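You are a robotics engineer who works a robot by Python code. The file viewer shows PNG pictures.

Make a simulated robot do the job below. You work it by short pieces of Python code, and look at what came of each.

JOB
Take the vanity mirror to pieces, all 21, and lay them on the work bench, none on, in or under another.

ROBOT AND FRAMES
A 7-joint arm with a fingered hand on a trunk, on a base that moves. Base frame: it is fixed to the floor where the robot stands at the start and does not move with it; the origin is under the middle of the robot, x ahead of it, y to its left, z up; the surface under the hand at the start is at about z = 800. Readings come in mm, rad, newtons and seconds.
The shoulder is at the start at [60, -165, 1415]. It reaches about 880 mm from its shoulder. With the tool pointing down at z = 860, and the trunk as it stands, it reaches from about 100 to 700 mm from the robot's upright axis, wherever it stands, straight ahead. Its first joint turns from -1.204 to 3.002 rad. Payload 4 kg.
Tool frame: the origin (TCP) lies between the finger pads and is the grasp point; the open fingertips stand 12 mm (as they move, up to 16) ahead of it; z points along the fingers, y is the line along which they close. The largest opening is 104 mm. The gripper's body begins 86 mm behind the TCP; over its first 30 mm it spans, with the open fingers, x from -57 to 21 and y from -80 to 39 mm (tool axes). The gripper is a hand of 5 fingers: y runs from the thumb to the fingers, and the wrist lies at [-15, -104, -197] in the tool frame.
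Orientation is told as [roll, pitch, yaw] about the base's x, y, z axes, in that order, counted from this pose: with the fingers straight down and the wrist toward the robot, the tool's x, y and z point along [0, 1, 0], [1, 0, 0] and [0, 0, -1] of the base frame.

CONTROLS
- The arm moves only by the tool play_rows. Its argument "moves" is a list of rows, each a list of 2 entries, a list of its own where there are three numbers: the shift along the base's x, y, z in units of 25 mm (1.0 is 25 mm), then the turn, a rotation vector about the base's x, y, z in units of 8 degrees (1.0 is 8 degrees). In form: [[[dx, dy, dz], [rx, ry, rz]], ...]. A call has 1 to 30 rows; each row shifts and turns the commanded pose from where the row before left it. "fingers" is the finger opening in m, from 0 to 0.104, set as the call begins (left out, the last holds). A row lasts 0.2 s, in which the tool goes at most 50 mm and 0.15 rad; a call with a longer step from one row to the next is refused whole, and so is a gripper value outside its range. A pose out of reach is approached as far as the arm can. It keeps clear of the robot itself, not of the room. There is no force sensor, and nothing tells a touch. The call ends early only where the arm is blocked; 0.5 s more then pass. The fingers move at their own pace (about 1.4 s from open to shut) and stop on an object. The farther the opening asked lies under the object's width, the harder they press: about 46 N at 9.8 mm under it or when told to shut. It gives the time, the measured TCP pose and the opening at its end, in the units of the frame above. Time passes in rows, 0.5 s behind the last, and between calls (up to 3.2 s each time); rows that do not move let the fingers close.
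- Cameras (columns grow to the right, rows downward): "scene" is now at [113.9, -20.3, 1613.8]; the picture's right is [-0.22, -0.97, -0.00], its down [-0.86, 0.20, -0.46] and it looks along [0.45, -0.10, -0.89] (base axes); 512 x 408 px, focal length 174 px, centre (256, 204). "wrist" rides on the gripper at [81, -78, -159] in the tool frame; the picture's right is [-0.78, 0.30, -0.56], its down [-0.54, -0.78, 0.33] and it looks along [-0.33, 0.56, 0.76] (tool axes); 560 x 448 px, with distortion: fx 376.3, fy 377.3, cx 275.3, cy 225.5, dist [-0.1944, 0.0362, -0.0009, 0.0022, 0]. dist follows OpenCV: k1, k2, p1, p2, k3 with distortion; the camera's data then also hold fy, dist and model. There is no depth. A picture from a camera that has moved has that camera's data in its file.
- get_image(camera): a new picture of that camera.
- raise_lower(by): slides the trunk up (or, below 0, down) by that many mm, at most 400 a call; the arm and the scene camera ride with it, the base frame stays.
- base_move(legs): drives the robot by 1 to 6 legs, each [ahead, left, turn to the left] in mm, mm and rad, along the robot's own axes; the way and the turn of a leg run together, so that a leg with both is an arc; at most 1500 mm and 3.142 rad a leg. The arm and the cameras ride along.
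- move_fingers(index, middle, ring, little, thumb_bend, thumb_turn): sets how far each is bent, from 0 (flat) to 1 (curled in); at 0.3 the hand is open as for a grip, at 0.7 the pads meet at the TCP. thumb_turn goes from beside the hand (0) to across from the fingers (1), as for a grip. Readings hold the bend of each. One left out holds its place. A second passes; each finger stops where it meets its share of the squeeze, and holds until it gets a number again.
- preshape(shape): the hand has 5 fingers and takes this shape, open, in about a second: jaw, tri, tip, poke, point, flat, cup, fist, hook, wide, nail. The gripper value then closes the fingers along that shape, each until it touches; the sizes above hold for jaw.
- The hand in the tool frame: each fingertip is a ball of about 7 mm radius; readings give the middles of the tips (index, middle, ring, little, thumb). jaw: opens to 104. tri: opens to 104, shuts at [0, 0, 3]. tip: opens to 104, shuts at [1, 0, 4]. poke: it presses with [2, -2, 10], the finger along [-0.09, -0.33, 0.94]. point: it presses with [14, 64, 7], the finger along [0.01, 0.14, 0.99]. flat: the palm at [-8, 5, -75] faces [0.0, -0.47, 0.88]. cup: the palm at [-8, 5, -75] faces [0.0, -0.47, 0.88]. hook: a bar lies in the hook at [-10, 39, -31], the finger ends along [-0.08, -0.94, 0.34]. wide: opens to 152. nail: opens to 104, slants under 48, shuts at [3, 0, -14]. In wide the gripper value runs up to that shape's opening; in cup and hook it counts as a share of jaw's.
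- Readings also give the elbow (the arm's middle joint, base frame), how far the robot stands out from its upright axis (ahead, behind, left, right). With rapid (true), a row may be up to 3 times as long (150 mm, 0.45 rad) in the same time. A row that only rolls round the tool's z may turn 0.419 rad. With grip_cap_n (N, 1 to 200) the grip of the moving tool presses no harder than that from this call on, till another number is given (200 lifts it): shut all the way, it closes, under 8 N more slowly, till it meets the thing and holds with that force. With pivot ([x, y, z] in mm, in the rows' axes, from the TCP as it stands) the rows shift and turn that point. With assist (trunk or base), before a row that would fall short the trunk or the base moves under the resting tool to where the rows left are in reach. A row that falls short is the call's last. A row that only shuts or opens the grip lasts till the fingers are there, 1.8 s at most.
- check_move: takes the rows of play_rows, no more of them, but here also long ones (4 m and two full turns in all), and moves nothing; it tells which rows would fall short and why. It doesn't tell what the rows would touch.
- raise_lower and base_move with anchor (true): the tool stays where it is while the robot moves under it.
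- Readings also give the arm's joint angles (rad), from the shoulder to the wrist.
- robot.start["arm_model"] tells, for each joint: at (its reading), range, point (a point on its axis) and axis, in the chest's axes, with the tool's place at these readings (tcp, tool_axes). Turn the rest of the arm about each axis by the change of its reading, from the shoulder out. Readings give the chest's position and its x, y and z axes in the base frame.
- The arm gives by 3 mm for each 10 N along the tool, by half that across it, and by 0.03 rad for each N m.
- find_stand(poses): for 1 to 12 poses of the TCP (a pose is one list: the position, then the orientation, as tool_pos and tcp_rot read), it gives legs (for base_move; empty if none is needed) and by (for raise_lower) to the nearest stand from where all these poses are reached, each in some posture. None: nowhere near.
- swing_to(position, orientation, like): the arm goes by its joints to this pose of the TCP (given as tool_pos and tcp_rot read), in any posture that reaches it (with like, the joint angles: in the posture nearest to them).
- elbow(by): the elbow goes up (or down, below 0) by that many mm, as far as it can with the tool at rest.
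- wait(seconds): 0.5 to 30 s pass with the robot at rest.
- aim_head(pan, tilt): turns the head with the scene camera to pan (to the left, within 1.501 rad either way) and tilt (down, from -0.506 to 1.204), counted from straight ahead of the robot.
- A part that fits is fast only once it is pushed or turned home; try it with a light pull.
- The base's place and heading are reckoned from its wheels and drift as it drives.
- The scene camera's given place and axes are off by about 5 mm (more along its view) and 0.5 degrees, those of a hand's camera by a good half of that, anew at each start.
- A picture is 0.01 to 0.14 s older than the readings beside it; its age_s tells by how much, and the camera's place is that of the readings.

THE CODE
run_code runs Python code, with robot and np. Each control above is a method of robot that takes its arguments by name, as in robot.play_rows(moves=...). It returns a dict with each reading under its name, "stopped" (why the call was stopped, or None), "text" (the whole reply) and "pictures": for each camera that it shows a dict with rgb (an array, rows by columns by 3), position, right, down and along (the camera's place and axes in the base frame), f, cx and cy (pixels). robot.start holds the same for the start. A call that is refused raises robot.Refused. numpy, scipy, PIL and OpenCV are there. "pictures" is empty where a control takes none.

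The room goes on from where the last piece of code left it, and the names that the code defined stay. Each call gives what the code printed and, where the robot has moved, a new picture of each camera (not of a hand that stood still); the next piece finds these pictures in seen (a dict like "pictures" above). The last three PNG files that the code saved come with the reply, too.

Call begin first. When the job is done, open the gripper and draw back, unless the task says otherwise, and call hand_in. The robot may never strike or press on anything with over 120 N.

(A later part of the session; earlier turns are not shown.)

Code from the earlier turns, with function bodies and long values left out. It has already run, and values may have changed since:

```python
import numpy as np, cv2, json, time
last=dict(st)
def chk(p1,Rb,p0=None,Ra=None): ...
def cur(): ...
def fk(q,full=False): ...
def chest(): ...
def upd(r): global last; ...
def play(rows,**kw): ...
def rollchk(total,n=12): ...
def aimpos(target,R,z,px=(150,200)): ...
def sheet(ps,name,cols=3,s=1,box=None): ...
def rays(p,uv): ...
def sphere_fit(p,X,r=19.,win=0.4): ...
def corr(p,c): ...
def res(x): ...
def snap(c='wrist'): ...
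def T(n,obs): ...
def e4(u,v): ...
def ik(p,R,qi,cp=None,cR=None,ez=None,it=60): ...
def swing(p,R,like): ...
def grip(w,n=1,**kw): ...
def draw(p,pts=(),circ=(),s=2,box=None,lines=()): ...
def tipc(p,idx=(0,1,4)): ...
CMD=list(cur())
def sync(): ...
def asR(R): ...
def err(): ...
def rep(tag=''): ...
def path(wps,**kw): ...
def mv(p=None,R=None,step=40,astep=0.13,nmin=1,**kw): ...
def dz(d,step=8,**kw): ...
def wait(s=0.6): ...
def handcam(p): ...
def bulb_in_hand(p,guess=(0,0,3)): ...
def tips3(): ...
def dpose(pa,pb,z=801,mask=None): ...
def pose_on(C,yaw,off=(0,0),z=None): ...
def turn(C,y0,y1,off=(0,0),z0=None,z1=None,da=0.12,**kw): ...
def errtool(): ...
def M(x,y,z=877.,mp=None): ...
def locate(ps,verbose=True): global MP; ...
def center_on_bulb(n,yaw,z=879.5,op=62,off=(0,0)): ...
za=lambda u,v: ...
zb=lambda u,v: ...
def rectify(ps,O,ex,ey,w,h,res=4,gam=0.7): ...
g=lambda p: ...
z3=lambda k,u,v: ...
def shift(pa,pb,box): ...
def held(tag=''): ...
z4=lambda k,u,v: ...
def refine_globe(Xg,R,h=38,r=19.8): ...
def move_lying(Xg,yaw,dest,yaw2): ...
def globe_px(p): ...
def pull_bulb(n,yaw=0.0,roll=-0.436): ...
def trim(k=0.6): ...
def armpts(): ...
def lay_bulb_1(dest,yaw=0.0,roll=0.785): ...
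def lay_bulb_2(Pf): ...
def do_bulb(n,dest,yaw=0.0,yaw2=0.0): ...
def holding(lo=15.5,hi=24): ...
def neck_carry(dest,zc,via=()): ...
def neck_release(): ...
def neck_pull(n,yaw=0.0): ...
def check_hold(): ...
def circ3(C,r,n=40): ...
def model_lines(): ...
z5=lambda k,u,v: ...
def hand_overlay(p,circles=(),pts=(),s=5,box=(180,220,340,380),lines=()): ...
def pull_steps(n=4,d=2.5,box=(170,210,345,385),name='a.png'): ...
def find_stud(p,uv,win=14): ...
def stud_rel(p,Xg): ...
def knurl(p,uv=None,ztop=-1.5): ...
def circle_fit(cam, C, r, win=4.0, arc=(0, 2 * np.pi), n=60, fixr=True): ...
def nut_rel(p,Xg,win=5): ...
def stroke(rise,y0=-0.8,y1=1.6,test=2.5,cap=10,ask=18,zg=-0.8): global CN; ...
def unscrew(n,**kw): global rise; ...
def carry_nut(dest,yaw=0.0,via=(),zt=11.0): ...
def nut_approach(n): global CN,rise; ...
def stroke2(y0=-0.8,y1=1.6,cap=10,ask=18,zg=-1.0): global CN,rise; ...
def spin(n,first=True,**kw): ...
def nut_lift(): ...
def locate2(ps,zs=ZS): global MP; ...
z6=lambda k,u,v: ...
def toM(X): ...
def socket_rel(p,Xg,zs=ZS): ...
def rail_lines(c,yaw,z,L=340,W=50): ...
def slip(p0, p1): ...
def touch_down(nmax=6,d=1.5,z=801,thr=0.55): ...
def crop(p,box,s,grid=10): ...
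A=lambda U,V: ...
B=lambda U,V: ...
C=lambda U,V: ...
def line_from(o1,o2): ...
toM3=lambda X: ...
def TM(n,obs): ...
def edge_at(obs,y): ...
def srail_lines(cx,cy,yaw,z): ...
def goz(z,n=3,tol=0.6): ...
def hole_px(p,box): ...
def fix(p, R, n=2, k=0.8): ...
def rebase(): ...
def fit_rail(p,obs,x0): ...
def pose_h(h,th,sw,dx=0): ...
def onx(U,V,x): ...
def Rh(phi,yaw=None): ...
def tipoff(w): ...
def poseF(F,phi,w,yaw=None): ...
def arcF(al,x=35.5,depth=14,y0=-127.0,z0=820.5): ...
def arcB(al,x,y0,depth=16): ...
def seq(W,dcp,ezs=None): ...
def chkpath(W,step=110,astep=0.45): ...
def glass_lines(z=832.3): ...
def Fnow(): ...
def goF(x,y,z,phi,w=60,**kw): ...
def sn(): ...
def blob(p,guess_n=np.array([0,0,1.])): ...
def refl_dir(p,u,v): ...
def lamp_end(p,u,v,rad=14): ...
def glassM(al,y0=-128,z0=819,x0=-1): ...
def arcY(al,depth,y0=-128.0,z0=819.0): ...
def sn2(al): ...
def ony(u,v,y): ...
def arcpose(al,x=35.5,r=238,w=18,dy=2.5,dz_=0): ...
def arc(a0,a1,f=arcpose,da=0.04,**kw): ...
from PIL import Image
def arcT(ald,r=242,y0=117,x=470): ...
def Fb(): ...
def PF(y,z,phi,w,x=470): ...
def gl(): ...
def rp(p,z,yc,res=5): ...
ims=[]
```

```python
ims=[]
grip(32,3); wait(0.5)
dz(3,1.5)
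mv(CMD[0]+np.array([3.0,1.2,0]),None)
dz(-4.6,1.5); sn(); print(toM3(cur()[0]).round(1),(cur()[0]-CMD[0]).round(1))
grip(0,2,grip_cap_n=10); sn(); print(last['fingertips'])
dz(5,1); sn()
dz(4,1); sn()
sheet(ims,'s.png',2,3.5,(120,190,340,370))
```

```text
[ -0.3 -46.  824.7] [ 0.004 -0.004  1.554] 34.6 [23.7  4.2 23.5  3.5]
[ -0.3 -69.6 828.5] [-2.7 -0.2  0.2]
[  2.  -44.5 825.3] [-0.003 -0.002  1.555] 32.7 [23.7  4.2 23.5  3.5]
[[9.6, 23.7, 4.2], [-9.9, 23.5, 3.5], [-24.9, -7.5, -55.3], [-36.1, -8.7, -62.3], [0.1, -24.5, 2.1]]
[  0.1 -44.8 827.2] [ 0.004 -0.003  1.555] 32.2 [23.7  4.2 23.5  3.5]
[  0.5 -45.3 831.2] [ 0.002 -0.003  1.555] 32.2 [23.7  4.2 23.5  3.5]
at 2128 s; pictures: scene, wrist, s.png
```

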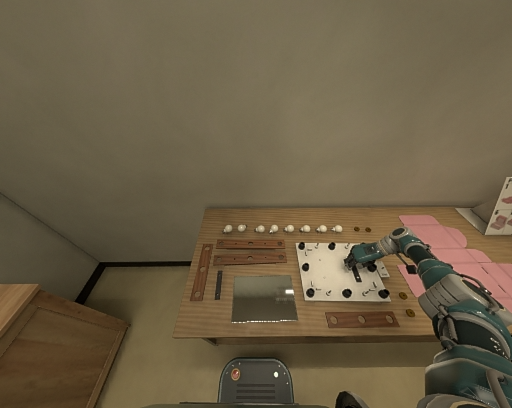

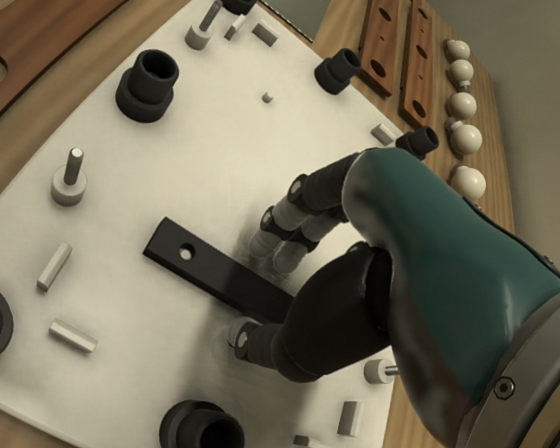

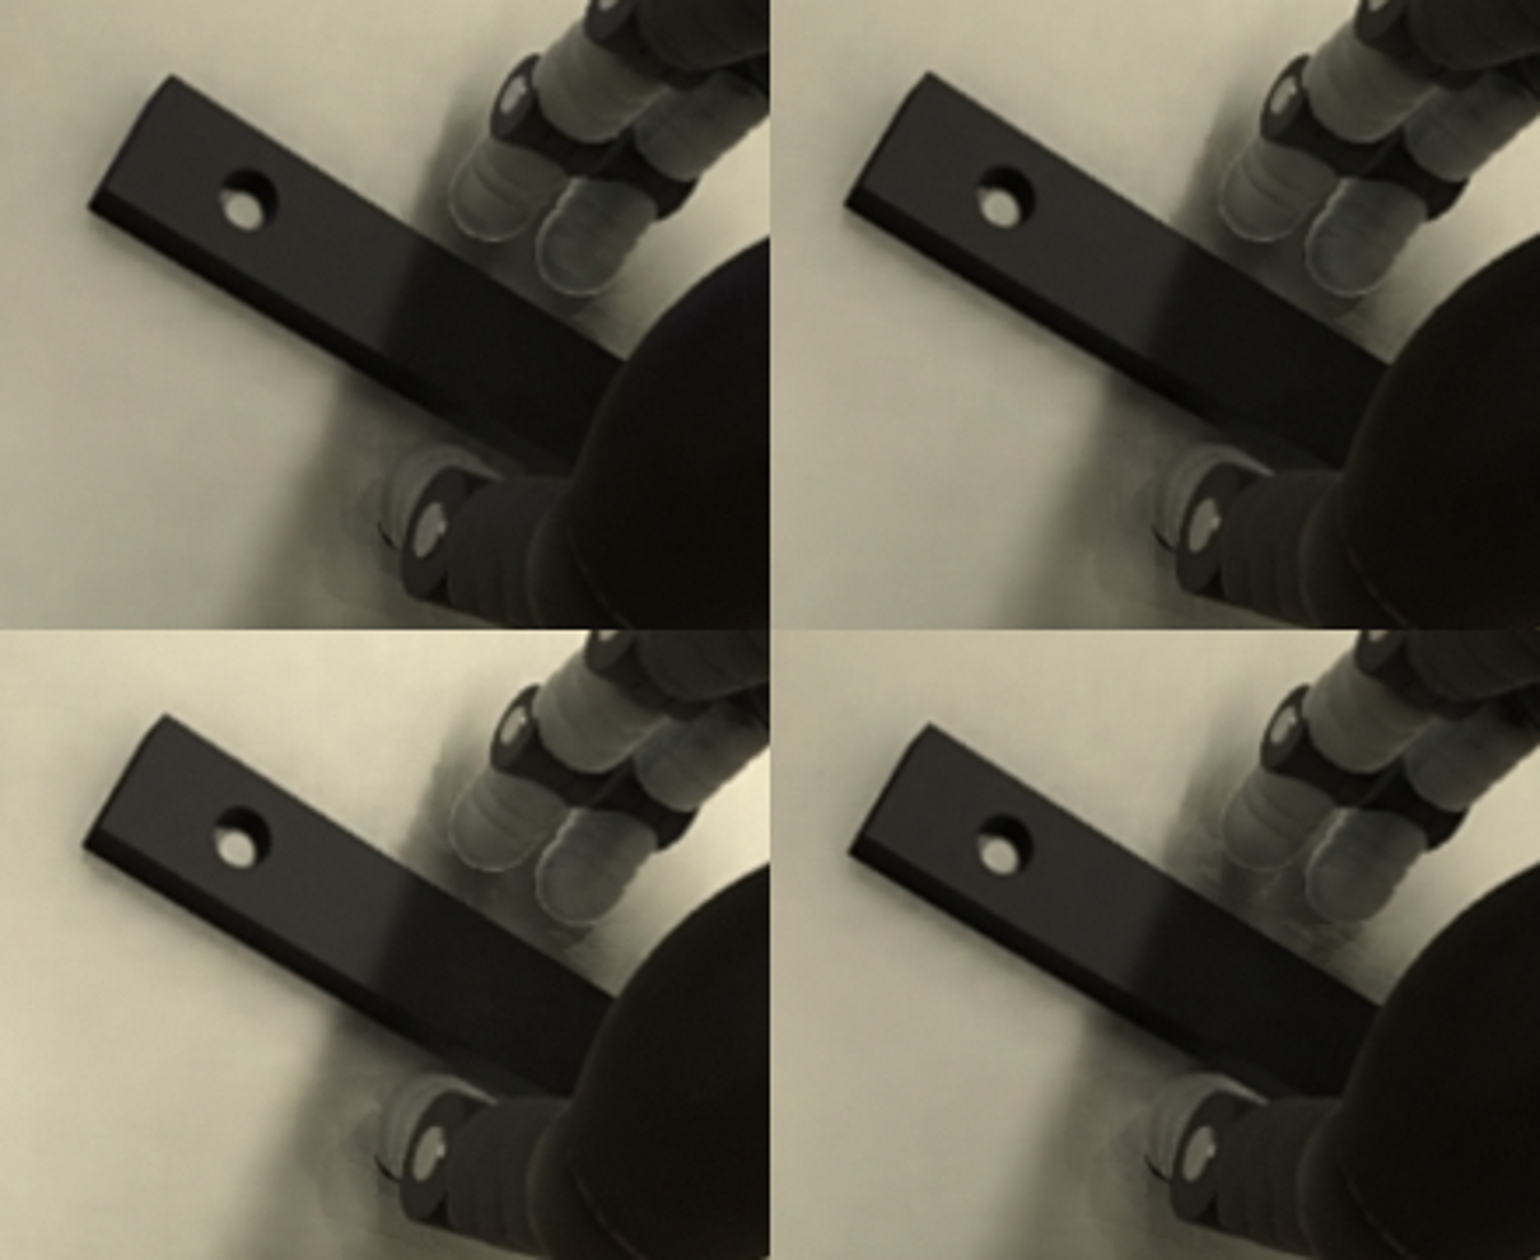

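```python
ims=[]
grip(27,3); wait(0.5)
dz(-7.7,1.5); sn(); print(toM3(cur()[0]).round(1),(cur()[0]-CMD[0]).round(1))
grip(0,2,grip_cap_n=10); sn(); print(last['fingertips'])
if last['opening']<20:
    dz(5,1); sn()
    dz(4,1); sn()
sheet(ims,'s.png',2,3.5,(120,190,340,370))
```

```text
[  0.8 -48.8 825.5] [ 0.002 -0.003  1.555] 27.0 [20.   4.  20.6  4.7]
[  0.8 -69.1 829.8] [-1.6  0.3  0.2]
[  1.1 -56.3 827. ] [ 0.002 -0.001  1.555] 13.3 [14.4  4.1 14.4  5. ]
[[8.7, 14.4, 4.1], [-8.7, 14.4, 5.0], [-24.9, -7.5, -55.3], [-36.1, -8.7, -62.3], [-0.1, -17.5, 4.4]]
[ -0.9 -55.1 829.8] [ 0.002 -0.003  1.555] 13.8 [13.6  3.3 12.9  4.8]
[  1.6 -54.3 832.9] [ 0.002 -0.003  1.555] 13.8 [13.6  3.3 12.9  4.8]
at 2136 s; pictures: scene, wrist, s.png
```

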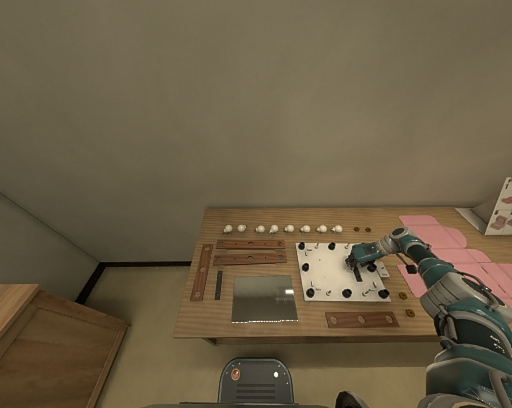

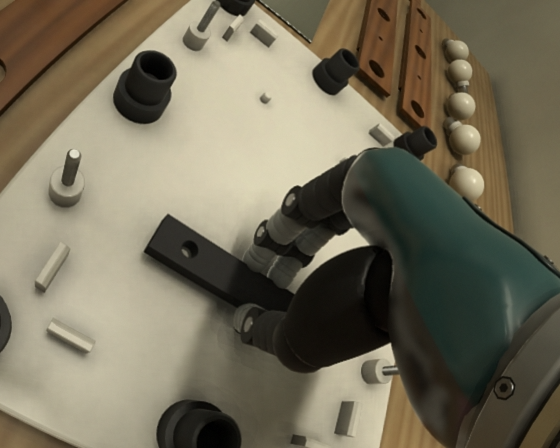

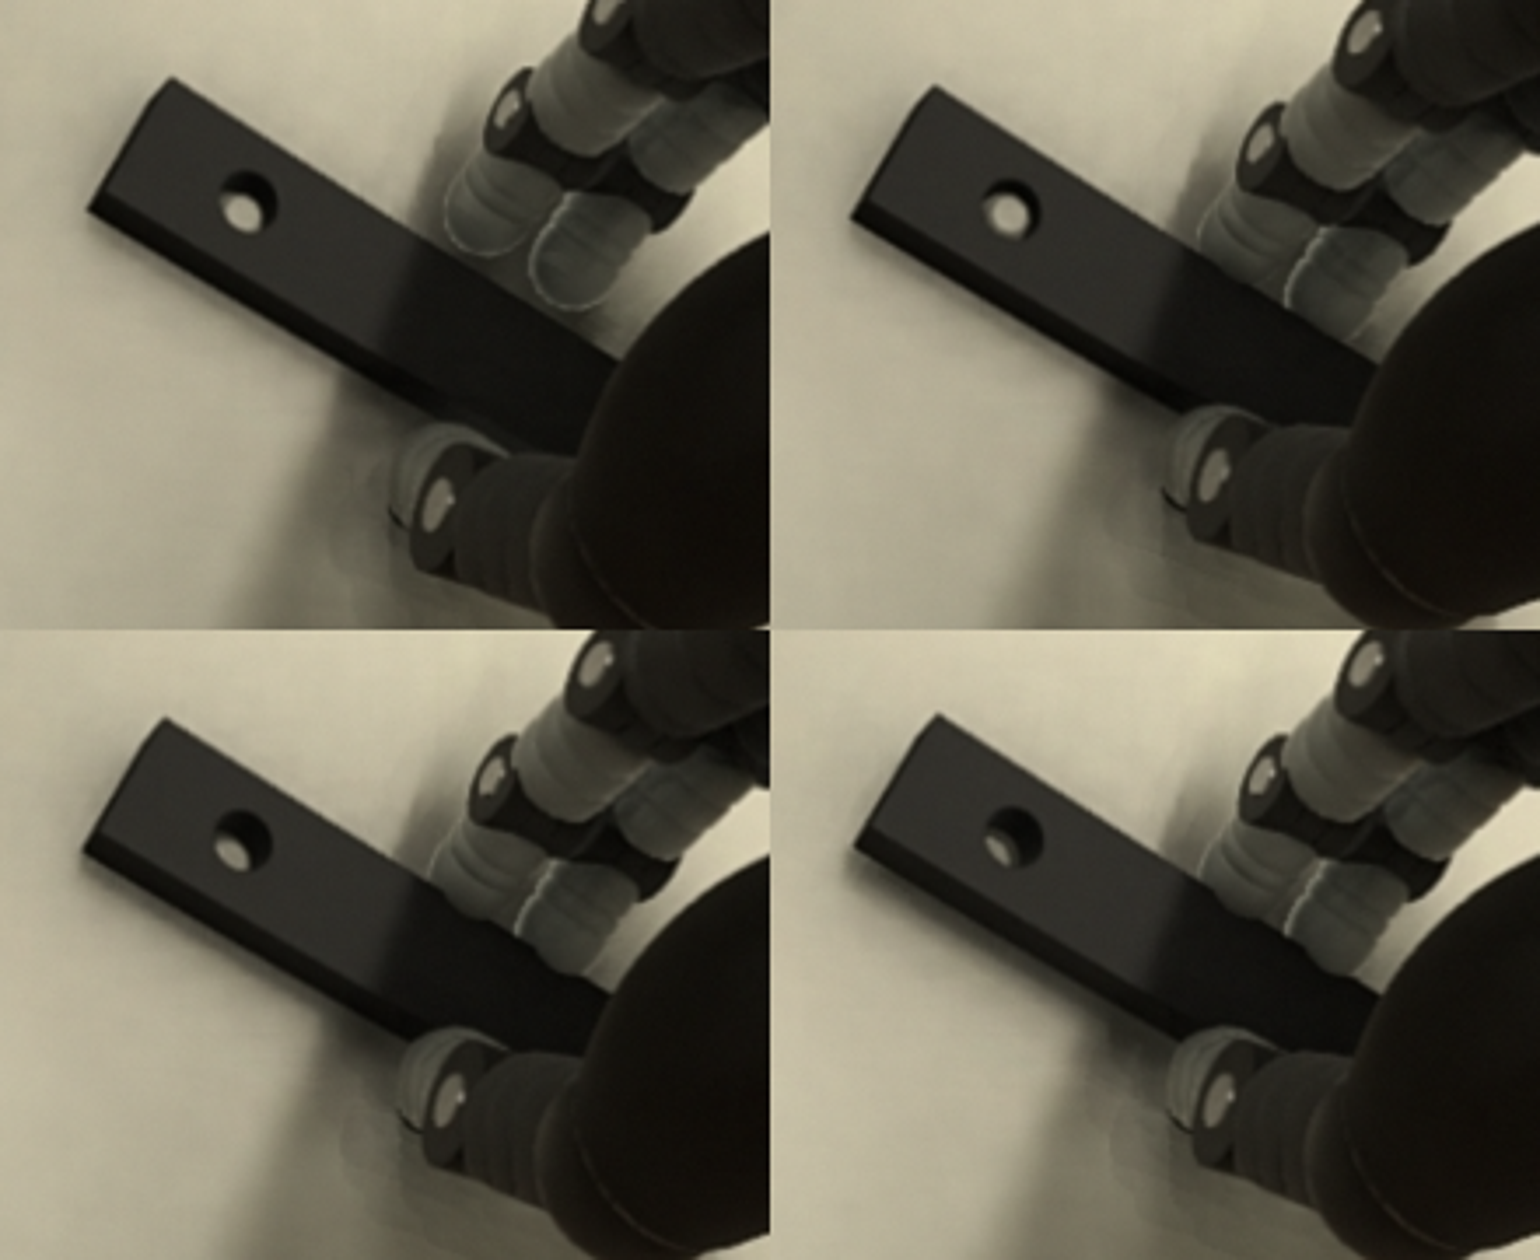

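```python
ims=[]
dz(4,1); sn()
dz(5,1.5); sn()
wait(2); sn()
sheet(ims,'s.png',2,3.5,(120,190,340,370))
```

```text
[ -0.3 -54.3 837.3] [ 0.002 -0.005  1.555] 13.8 [13.6  3.3 12.9  4.8]
[  0.1 -54.1 843.3] [ 0.002 -0.003  1.555] 13.8 [13.6  3.3 12.9  4.8]
[  0.2 -53.9 843.2] [ 0.002 -0.005  1.555] 13.8 [13.6  3.3 12.9  4.8]
at 2141 s; pictures: scene, wrist, s.png
```

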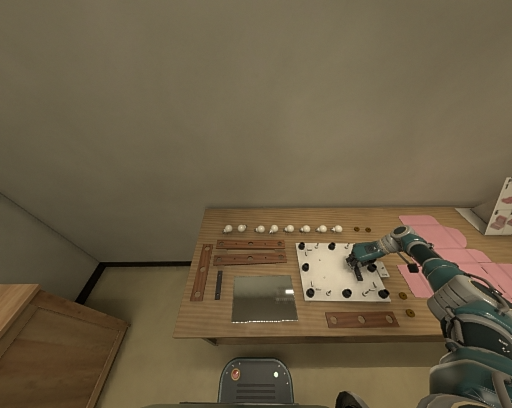

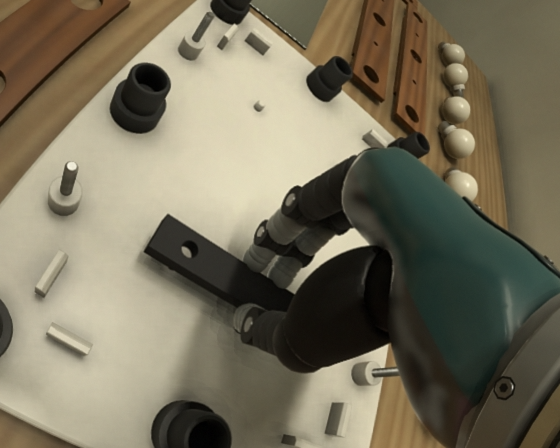

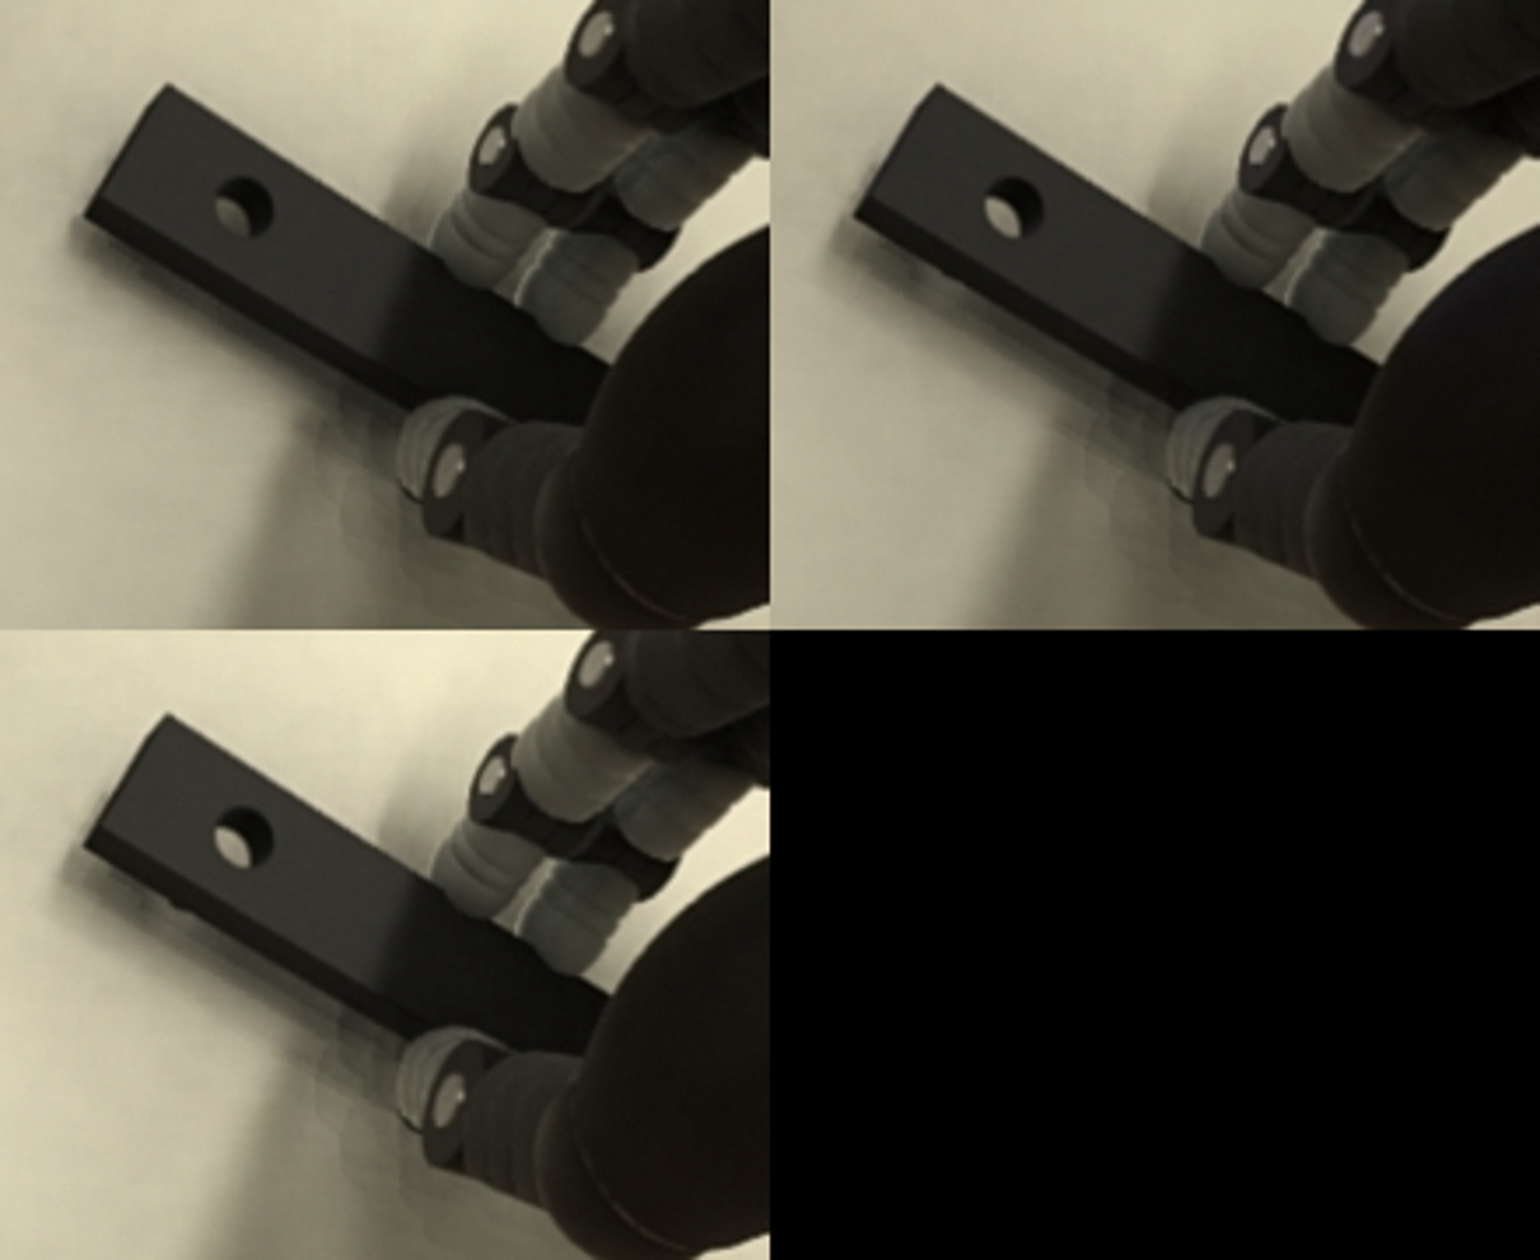

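```python
ims=[]
p0=CMD[0].copy()
R0=Rh(0,-np.pi/2)
path([(np.array([p0[0],p0[1]+20,858]),None,dict(step=6)),(np.array([580,-80,862]),None,dict(step=14)),(np.array([580,-20,882]),None,dict(step=14)),(np.array([575,130,882]),Rh(0,0),dict(step=16))]); sn()
if last['opening']>10:
    path([(np.array([570,190,848]),None,dict(step=16)),(np.array([500,400,848]),None,dict(step=18)),(np.array([403,465,848]),R0,dict(step=12,astep=0.09)),(np.array([403,465,824]),None,dict(step=6))]); sn(); rep()
sheet(ims,'s.png',2,1.6)
```

```text
[-14.7 244.9 877.6] [0.004 0.003 1.574] 15.6 [13.2  2.8 14.3  4.1]
[-179.4  561.8  818.2] [-0.002  0.005 -0.002] 15.5 [14.4  3.9 13.6  4.1]
 p [399.8 463.6 822.3] rpy [-0.002  0.005 -0.002] err [-3.2 -1.4 -1.7] [-0.002  0.005 -0.002] op 15.5 q [ 0.19 -0.05 -1.4   1.54 -0.46 -1.51  1.4 ] ez 1024.7
at 2157 s; pictures: scene, wrist, s.png
```

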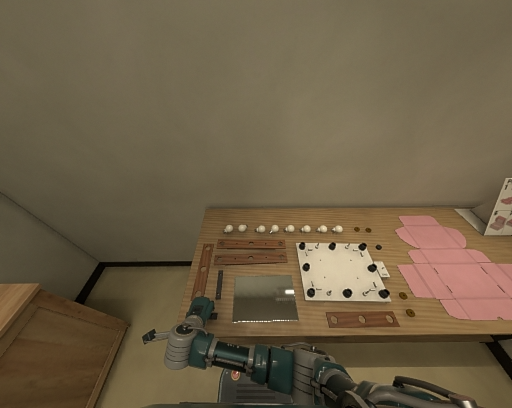

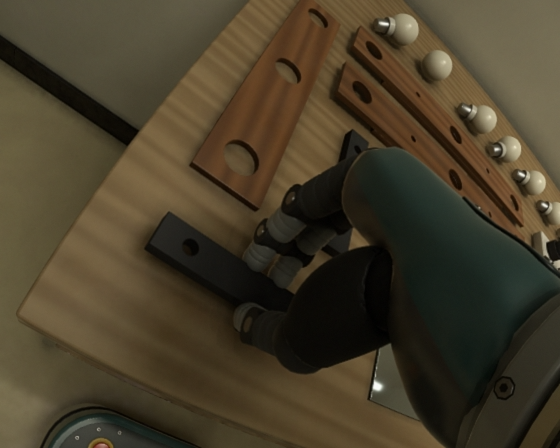

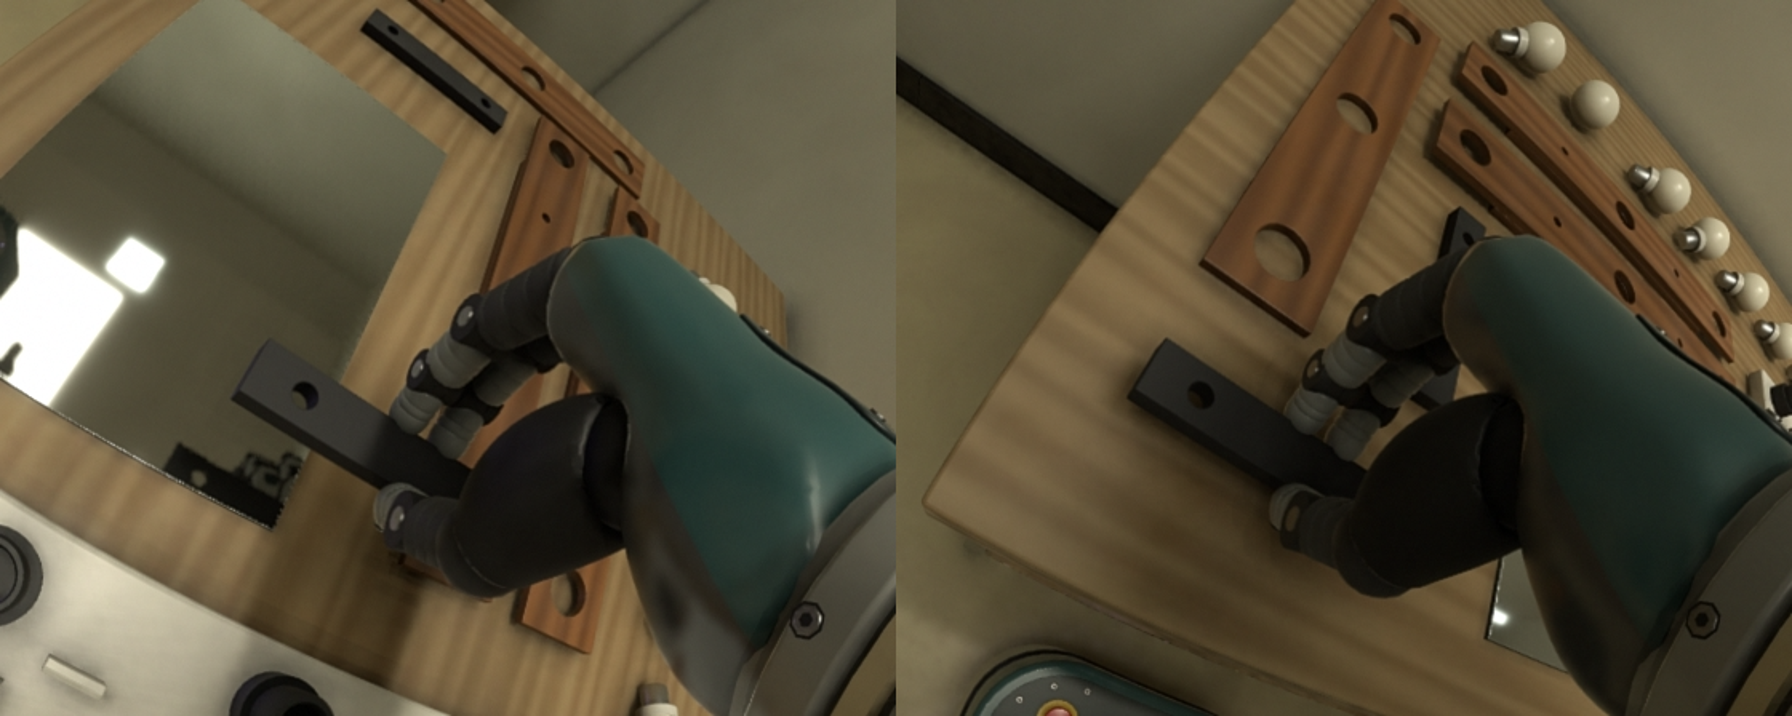

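```python
ims=[]
mv(np.array([399,463,814.2]),None,step=2); sn(); rep()
grip(32,3); wait(0.5)
dz(25,5); sn()
mv(np.array([420,440,1000]),Rh(0,-np.pi/4),step=30,astep=0.1)
V=[]
for P in [(500,470,1050),(640,420,1050),(720,260,1050),(720,60,1050),(720,-150,1080),(560,-100,1080),(520,120,1080)]:
    r=mv(np.array(P,float),Rh(0,-np.pi/4 if P[1]>0 else -0.9),step=40,astep=0.1,fingers=0.08); V.append(snap()); print(P,r['bad'])
sheet(V[:4],'s1.png',2,1.6); sheet(V[4:],'s2.png',2,1.6)
```

```text
[-183.7  561.6  809.6] [ 0.     0.005 -0.002] 15.4 [12.8  3.4 12.8  3.7]
 p [396.6 463.2 813.2] rpy [ 0.     0.005 -0.002] err [-2.4  0.2 -1. ] [ 0.     0.005 -0.002] op 15.4 q [ 0.28 -0.03 -1.51  1.52 -0.36 -1.53  1.52] ez 1031.0
[-174.6  559.9  834.4] [-0.002  0.005 -0.002] 30.9 [22.8  3.8 22.4  4.1]
(500, 470, 1050) False
(640, 420, 1050) False
(720, 260, 1050) False
(720, 60, 1050) False
(720, -150, 1080) False
(560, -100, 1080) False
(520, 120, 1080) False
at 2176 s; pictures: scene, wrist, s1.png, s2.png
```

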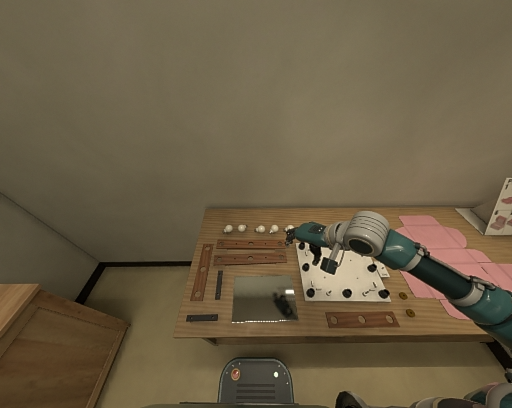

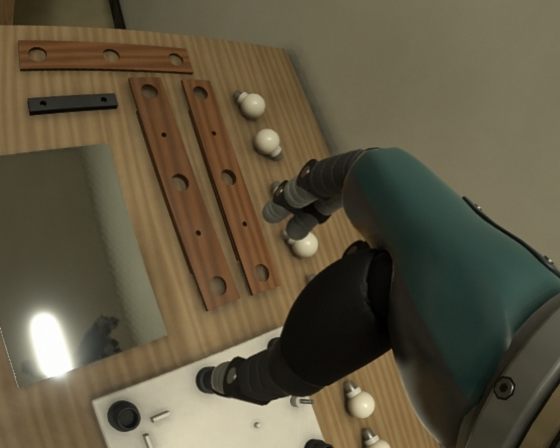

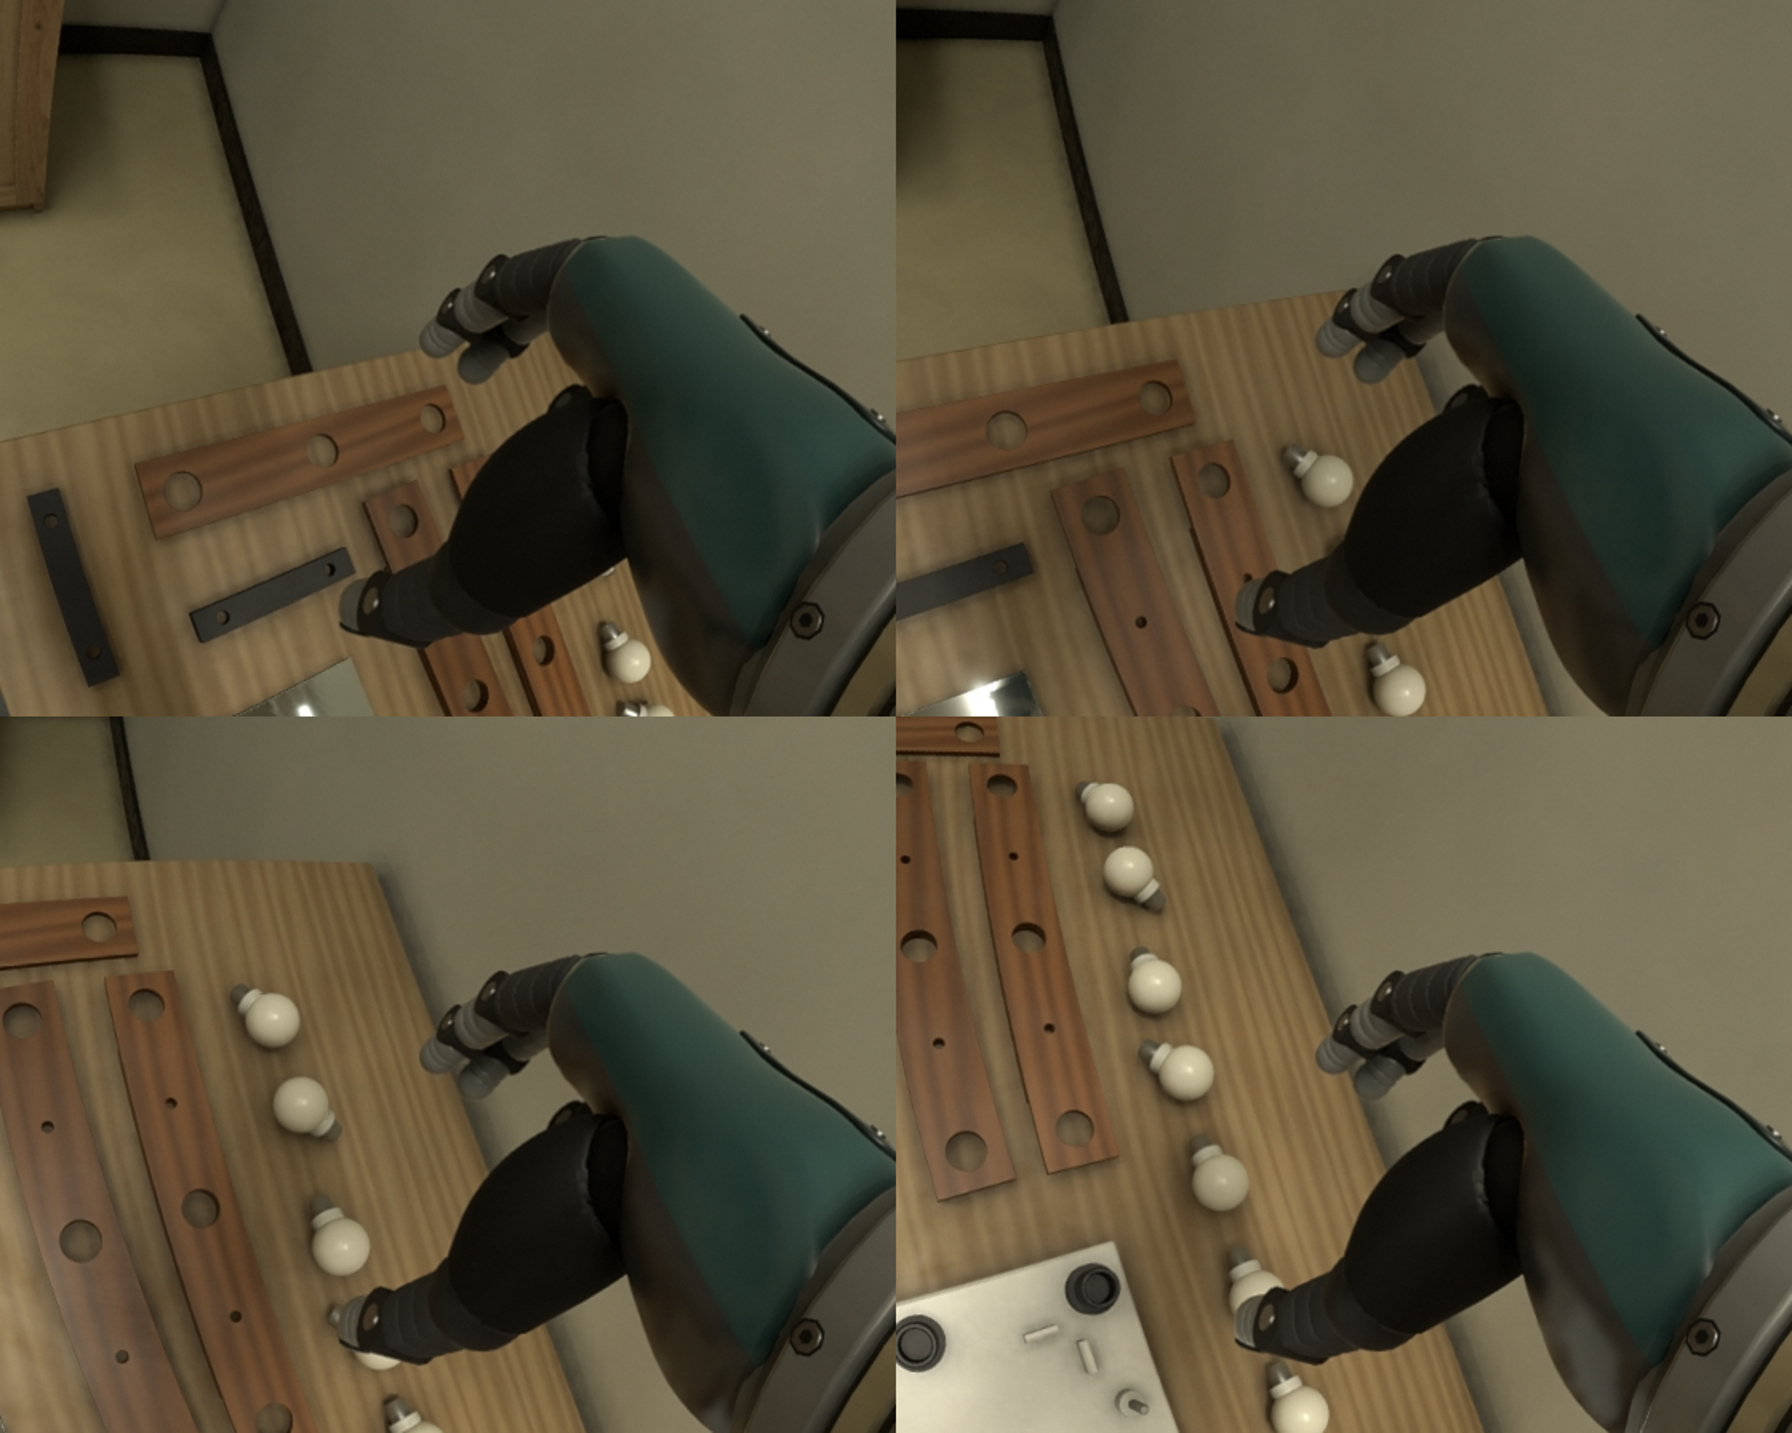

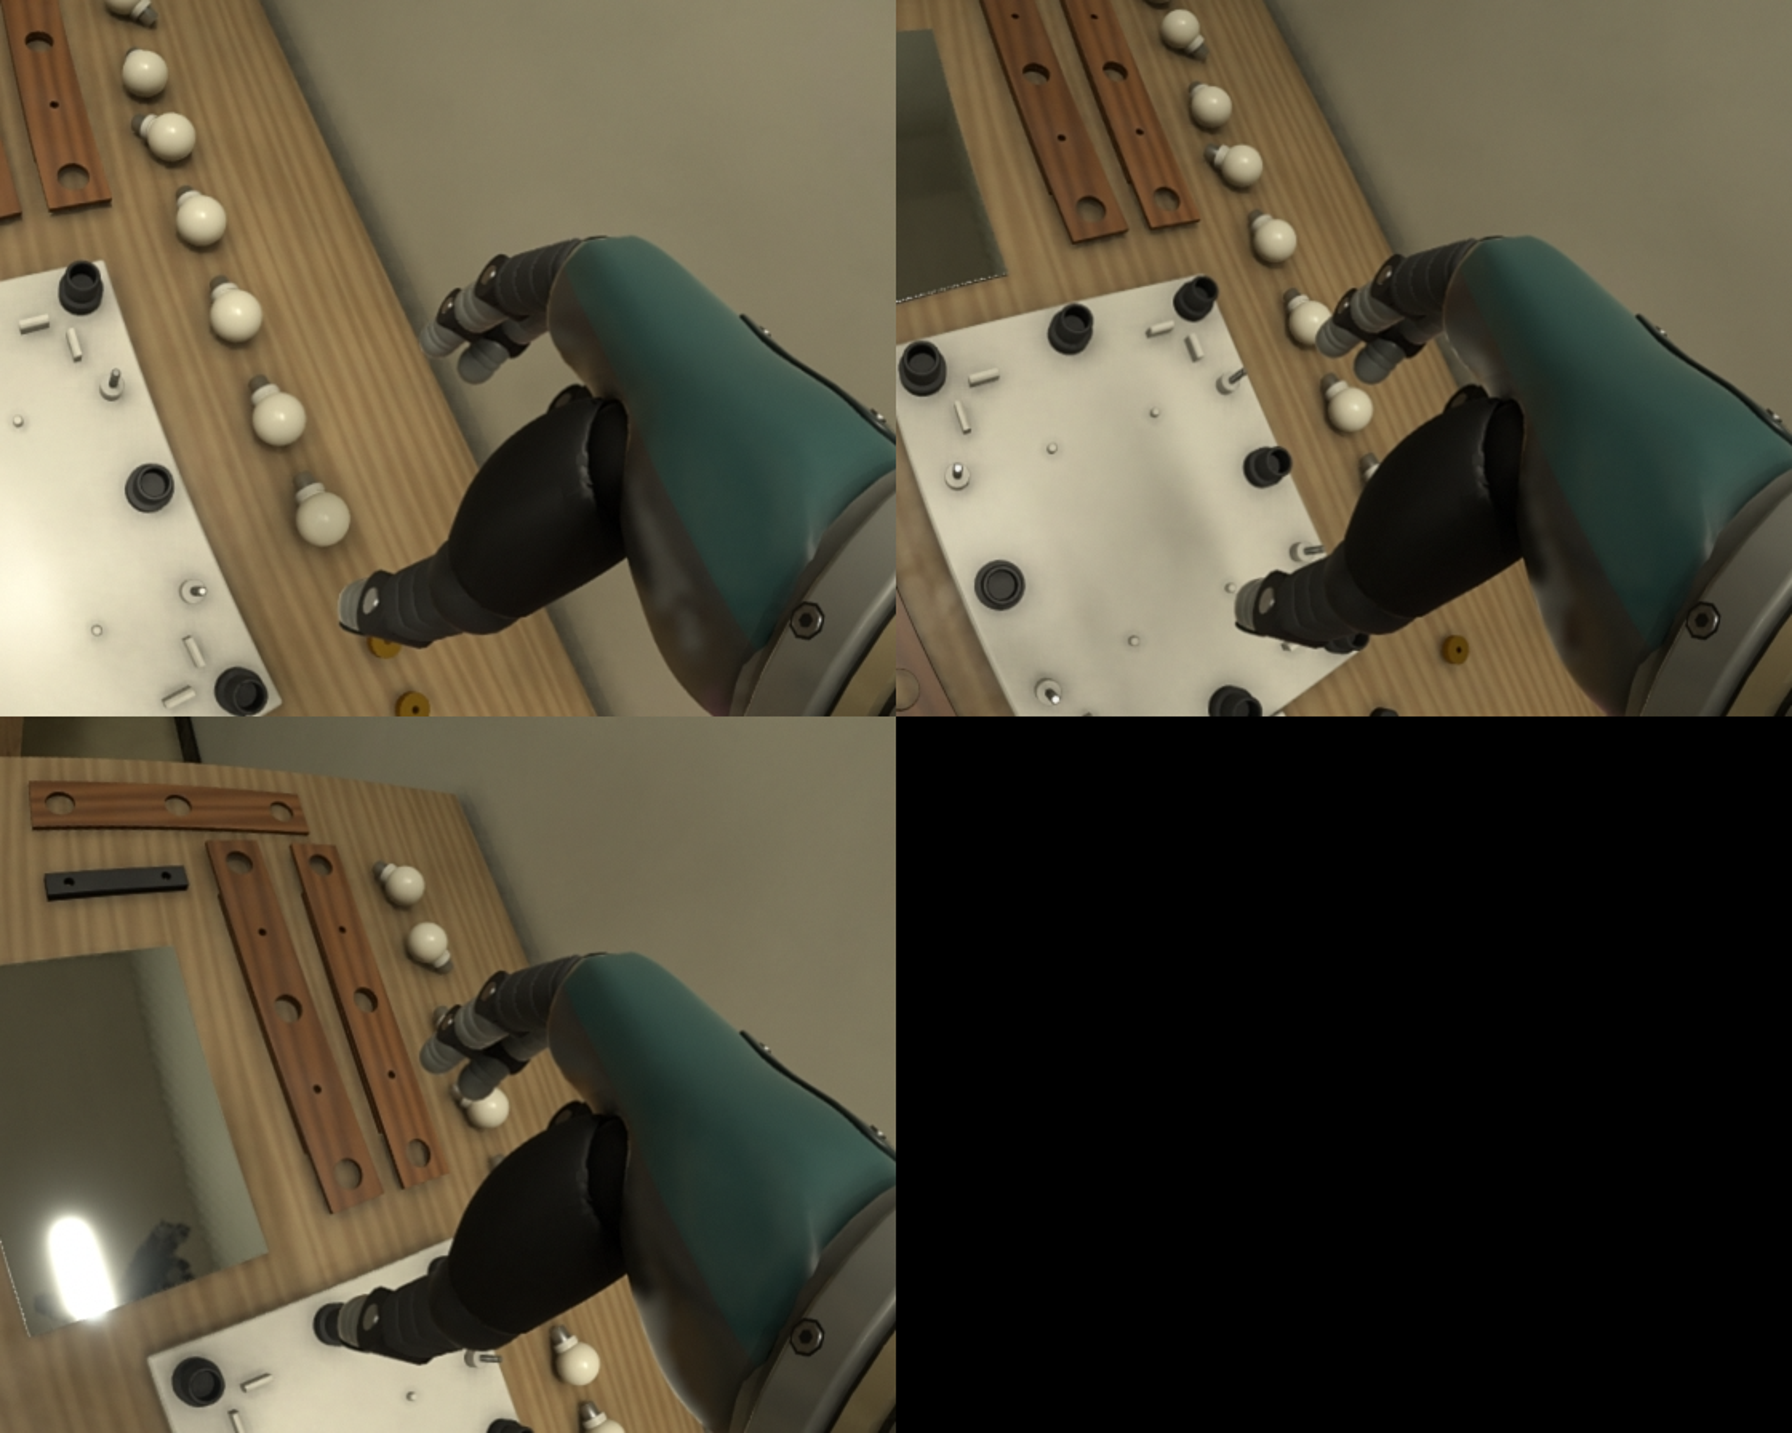

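```python
V2=[]
for P,yw in [((560,-150,1100),-0.9),((520,-330,1080),-1.2),((720,-360,1080),-1.2)]:
    print(chk(np.array(P,float),Rh(0,yw))['text'][:40])
    r=mv(np.array(P,float),Rh(0,yw),step=40,astep=0.1); V2.append(snap())
    if r['bad']: break
P=np.array([400,-330,1130.])
print(chk(P,Rh(0,-1.2))['text'][:200])
mv(P,Rh(0,-1.2),step=40,fingers=0.1); V2.append(snap()); rep()
wait(2)
s=snap('scene')
sheet(V2,'s1.png',2,1.6)
Image.fromarray(cv2.resize(s['rgb'][195:350,165:470],None,fx=5.5,fy=5.5,interpolation=cv2.INTER_CUBIC)).save('s2.png')
```

```text
every row is in reach
fingertips at the 
every row is in reach
fingertips at the 
would fall short: row 3 (row 3: the arm 
!! out of reach, approached as far as the arm can: row 5 (row 5: the arm is stretched; short by 4.0 mm and 0.0 rad)
every row is in reach
fingertips at the last pose, as now bent (base frame): [[313.0, -430.0, 1127.0], [313.0, -448.0, 1127.0], [260.0, -465.0, 1187.0], [259.0, -476.0, 1193.0], [218.0, -442.0, 1128.0
 p [ 397.5 -324.7 1131.1] rpy [-0.004 -0.004  0.375] err [-2.5  5.3  1.1] [-0.002 -0.005  0.004] op 97.3 q [ 0.84  2.08 -1.36  1.6   2.61 -0.83 -1.3 ] ez 1458.0
at 2187 s; pictures: scene, wrist, s1.png, s2.png
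```

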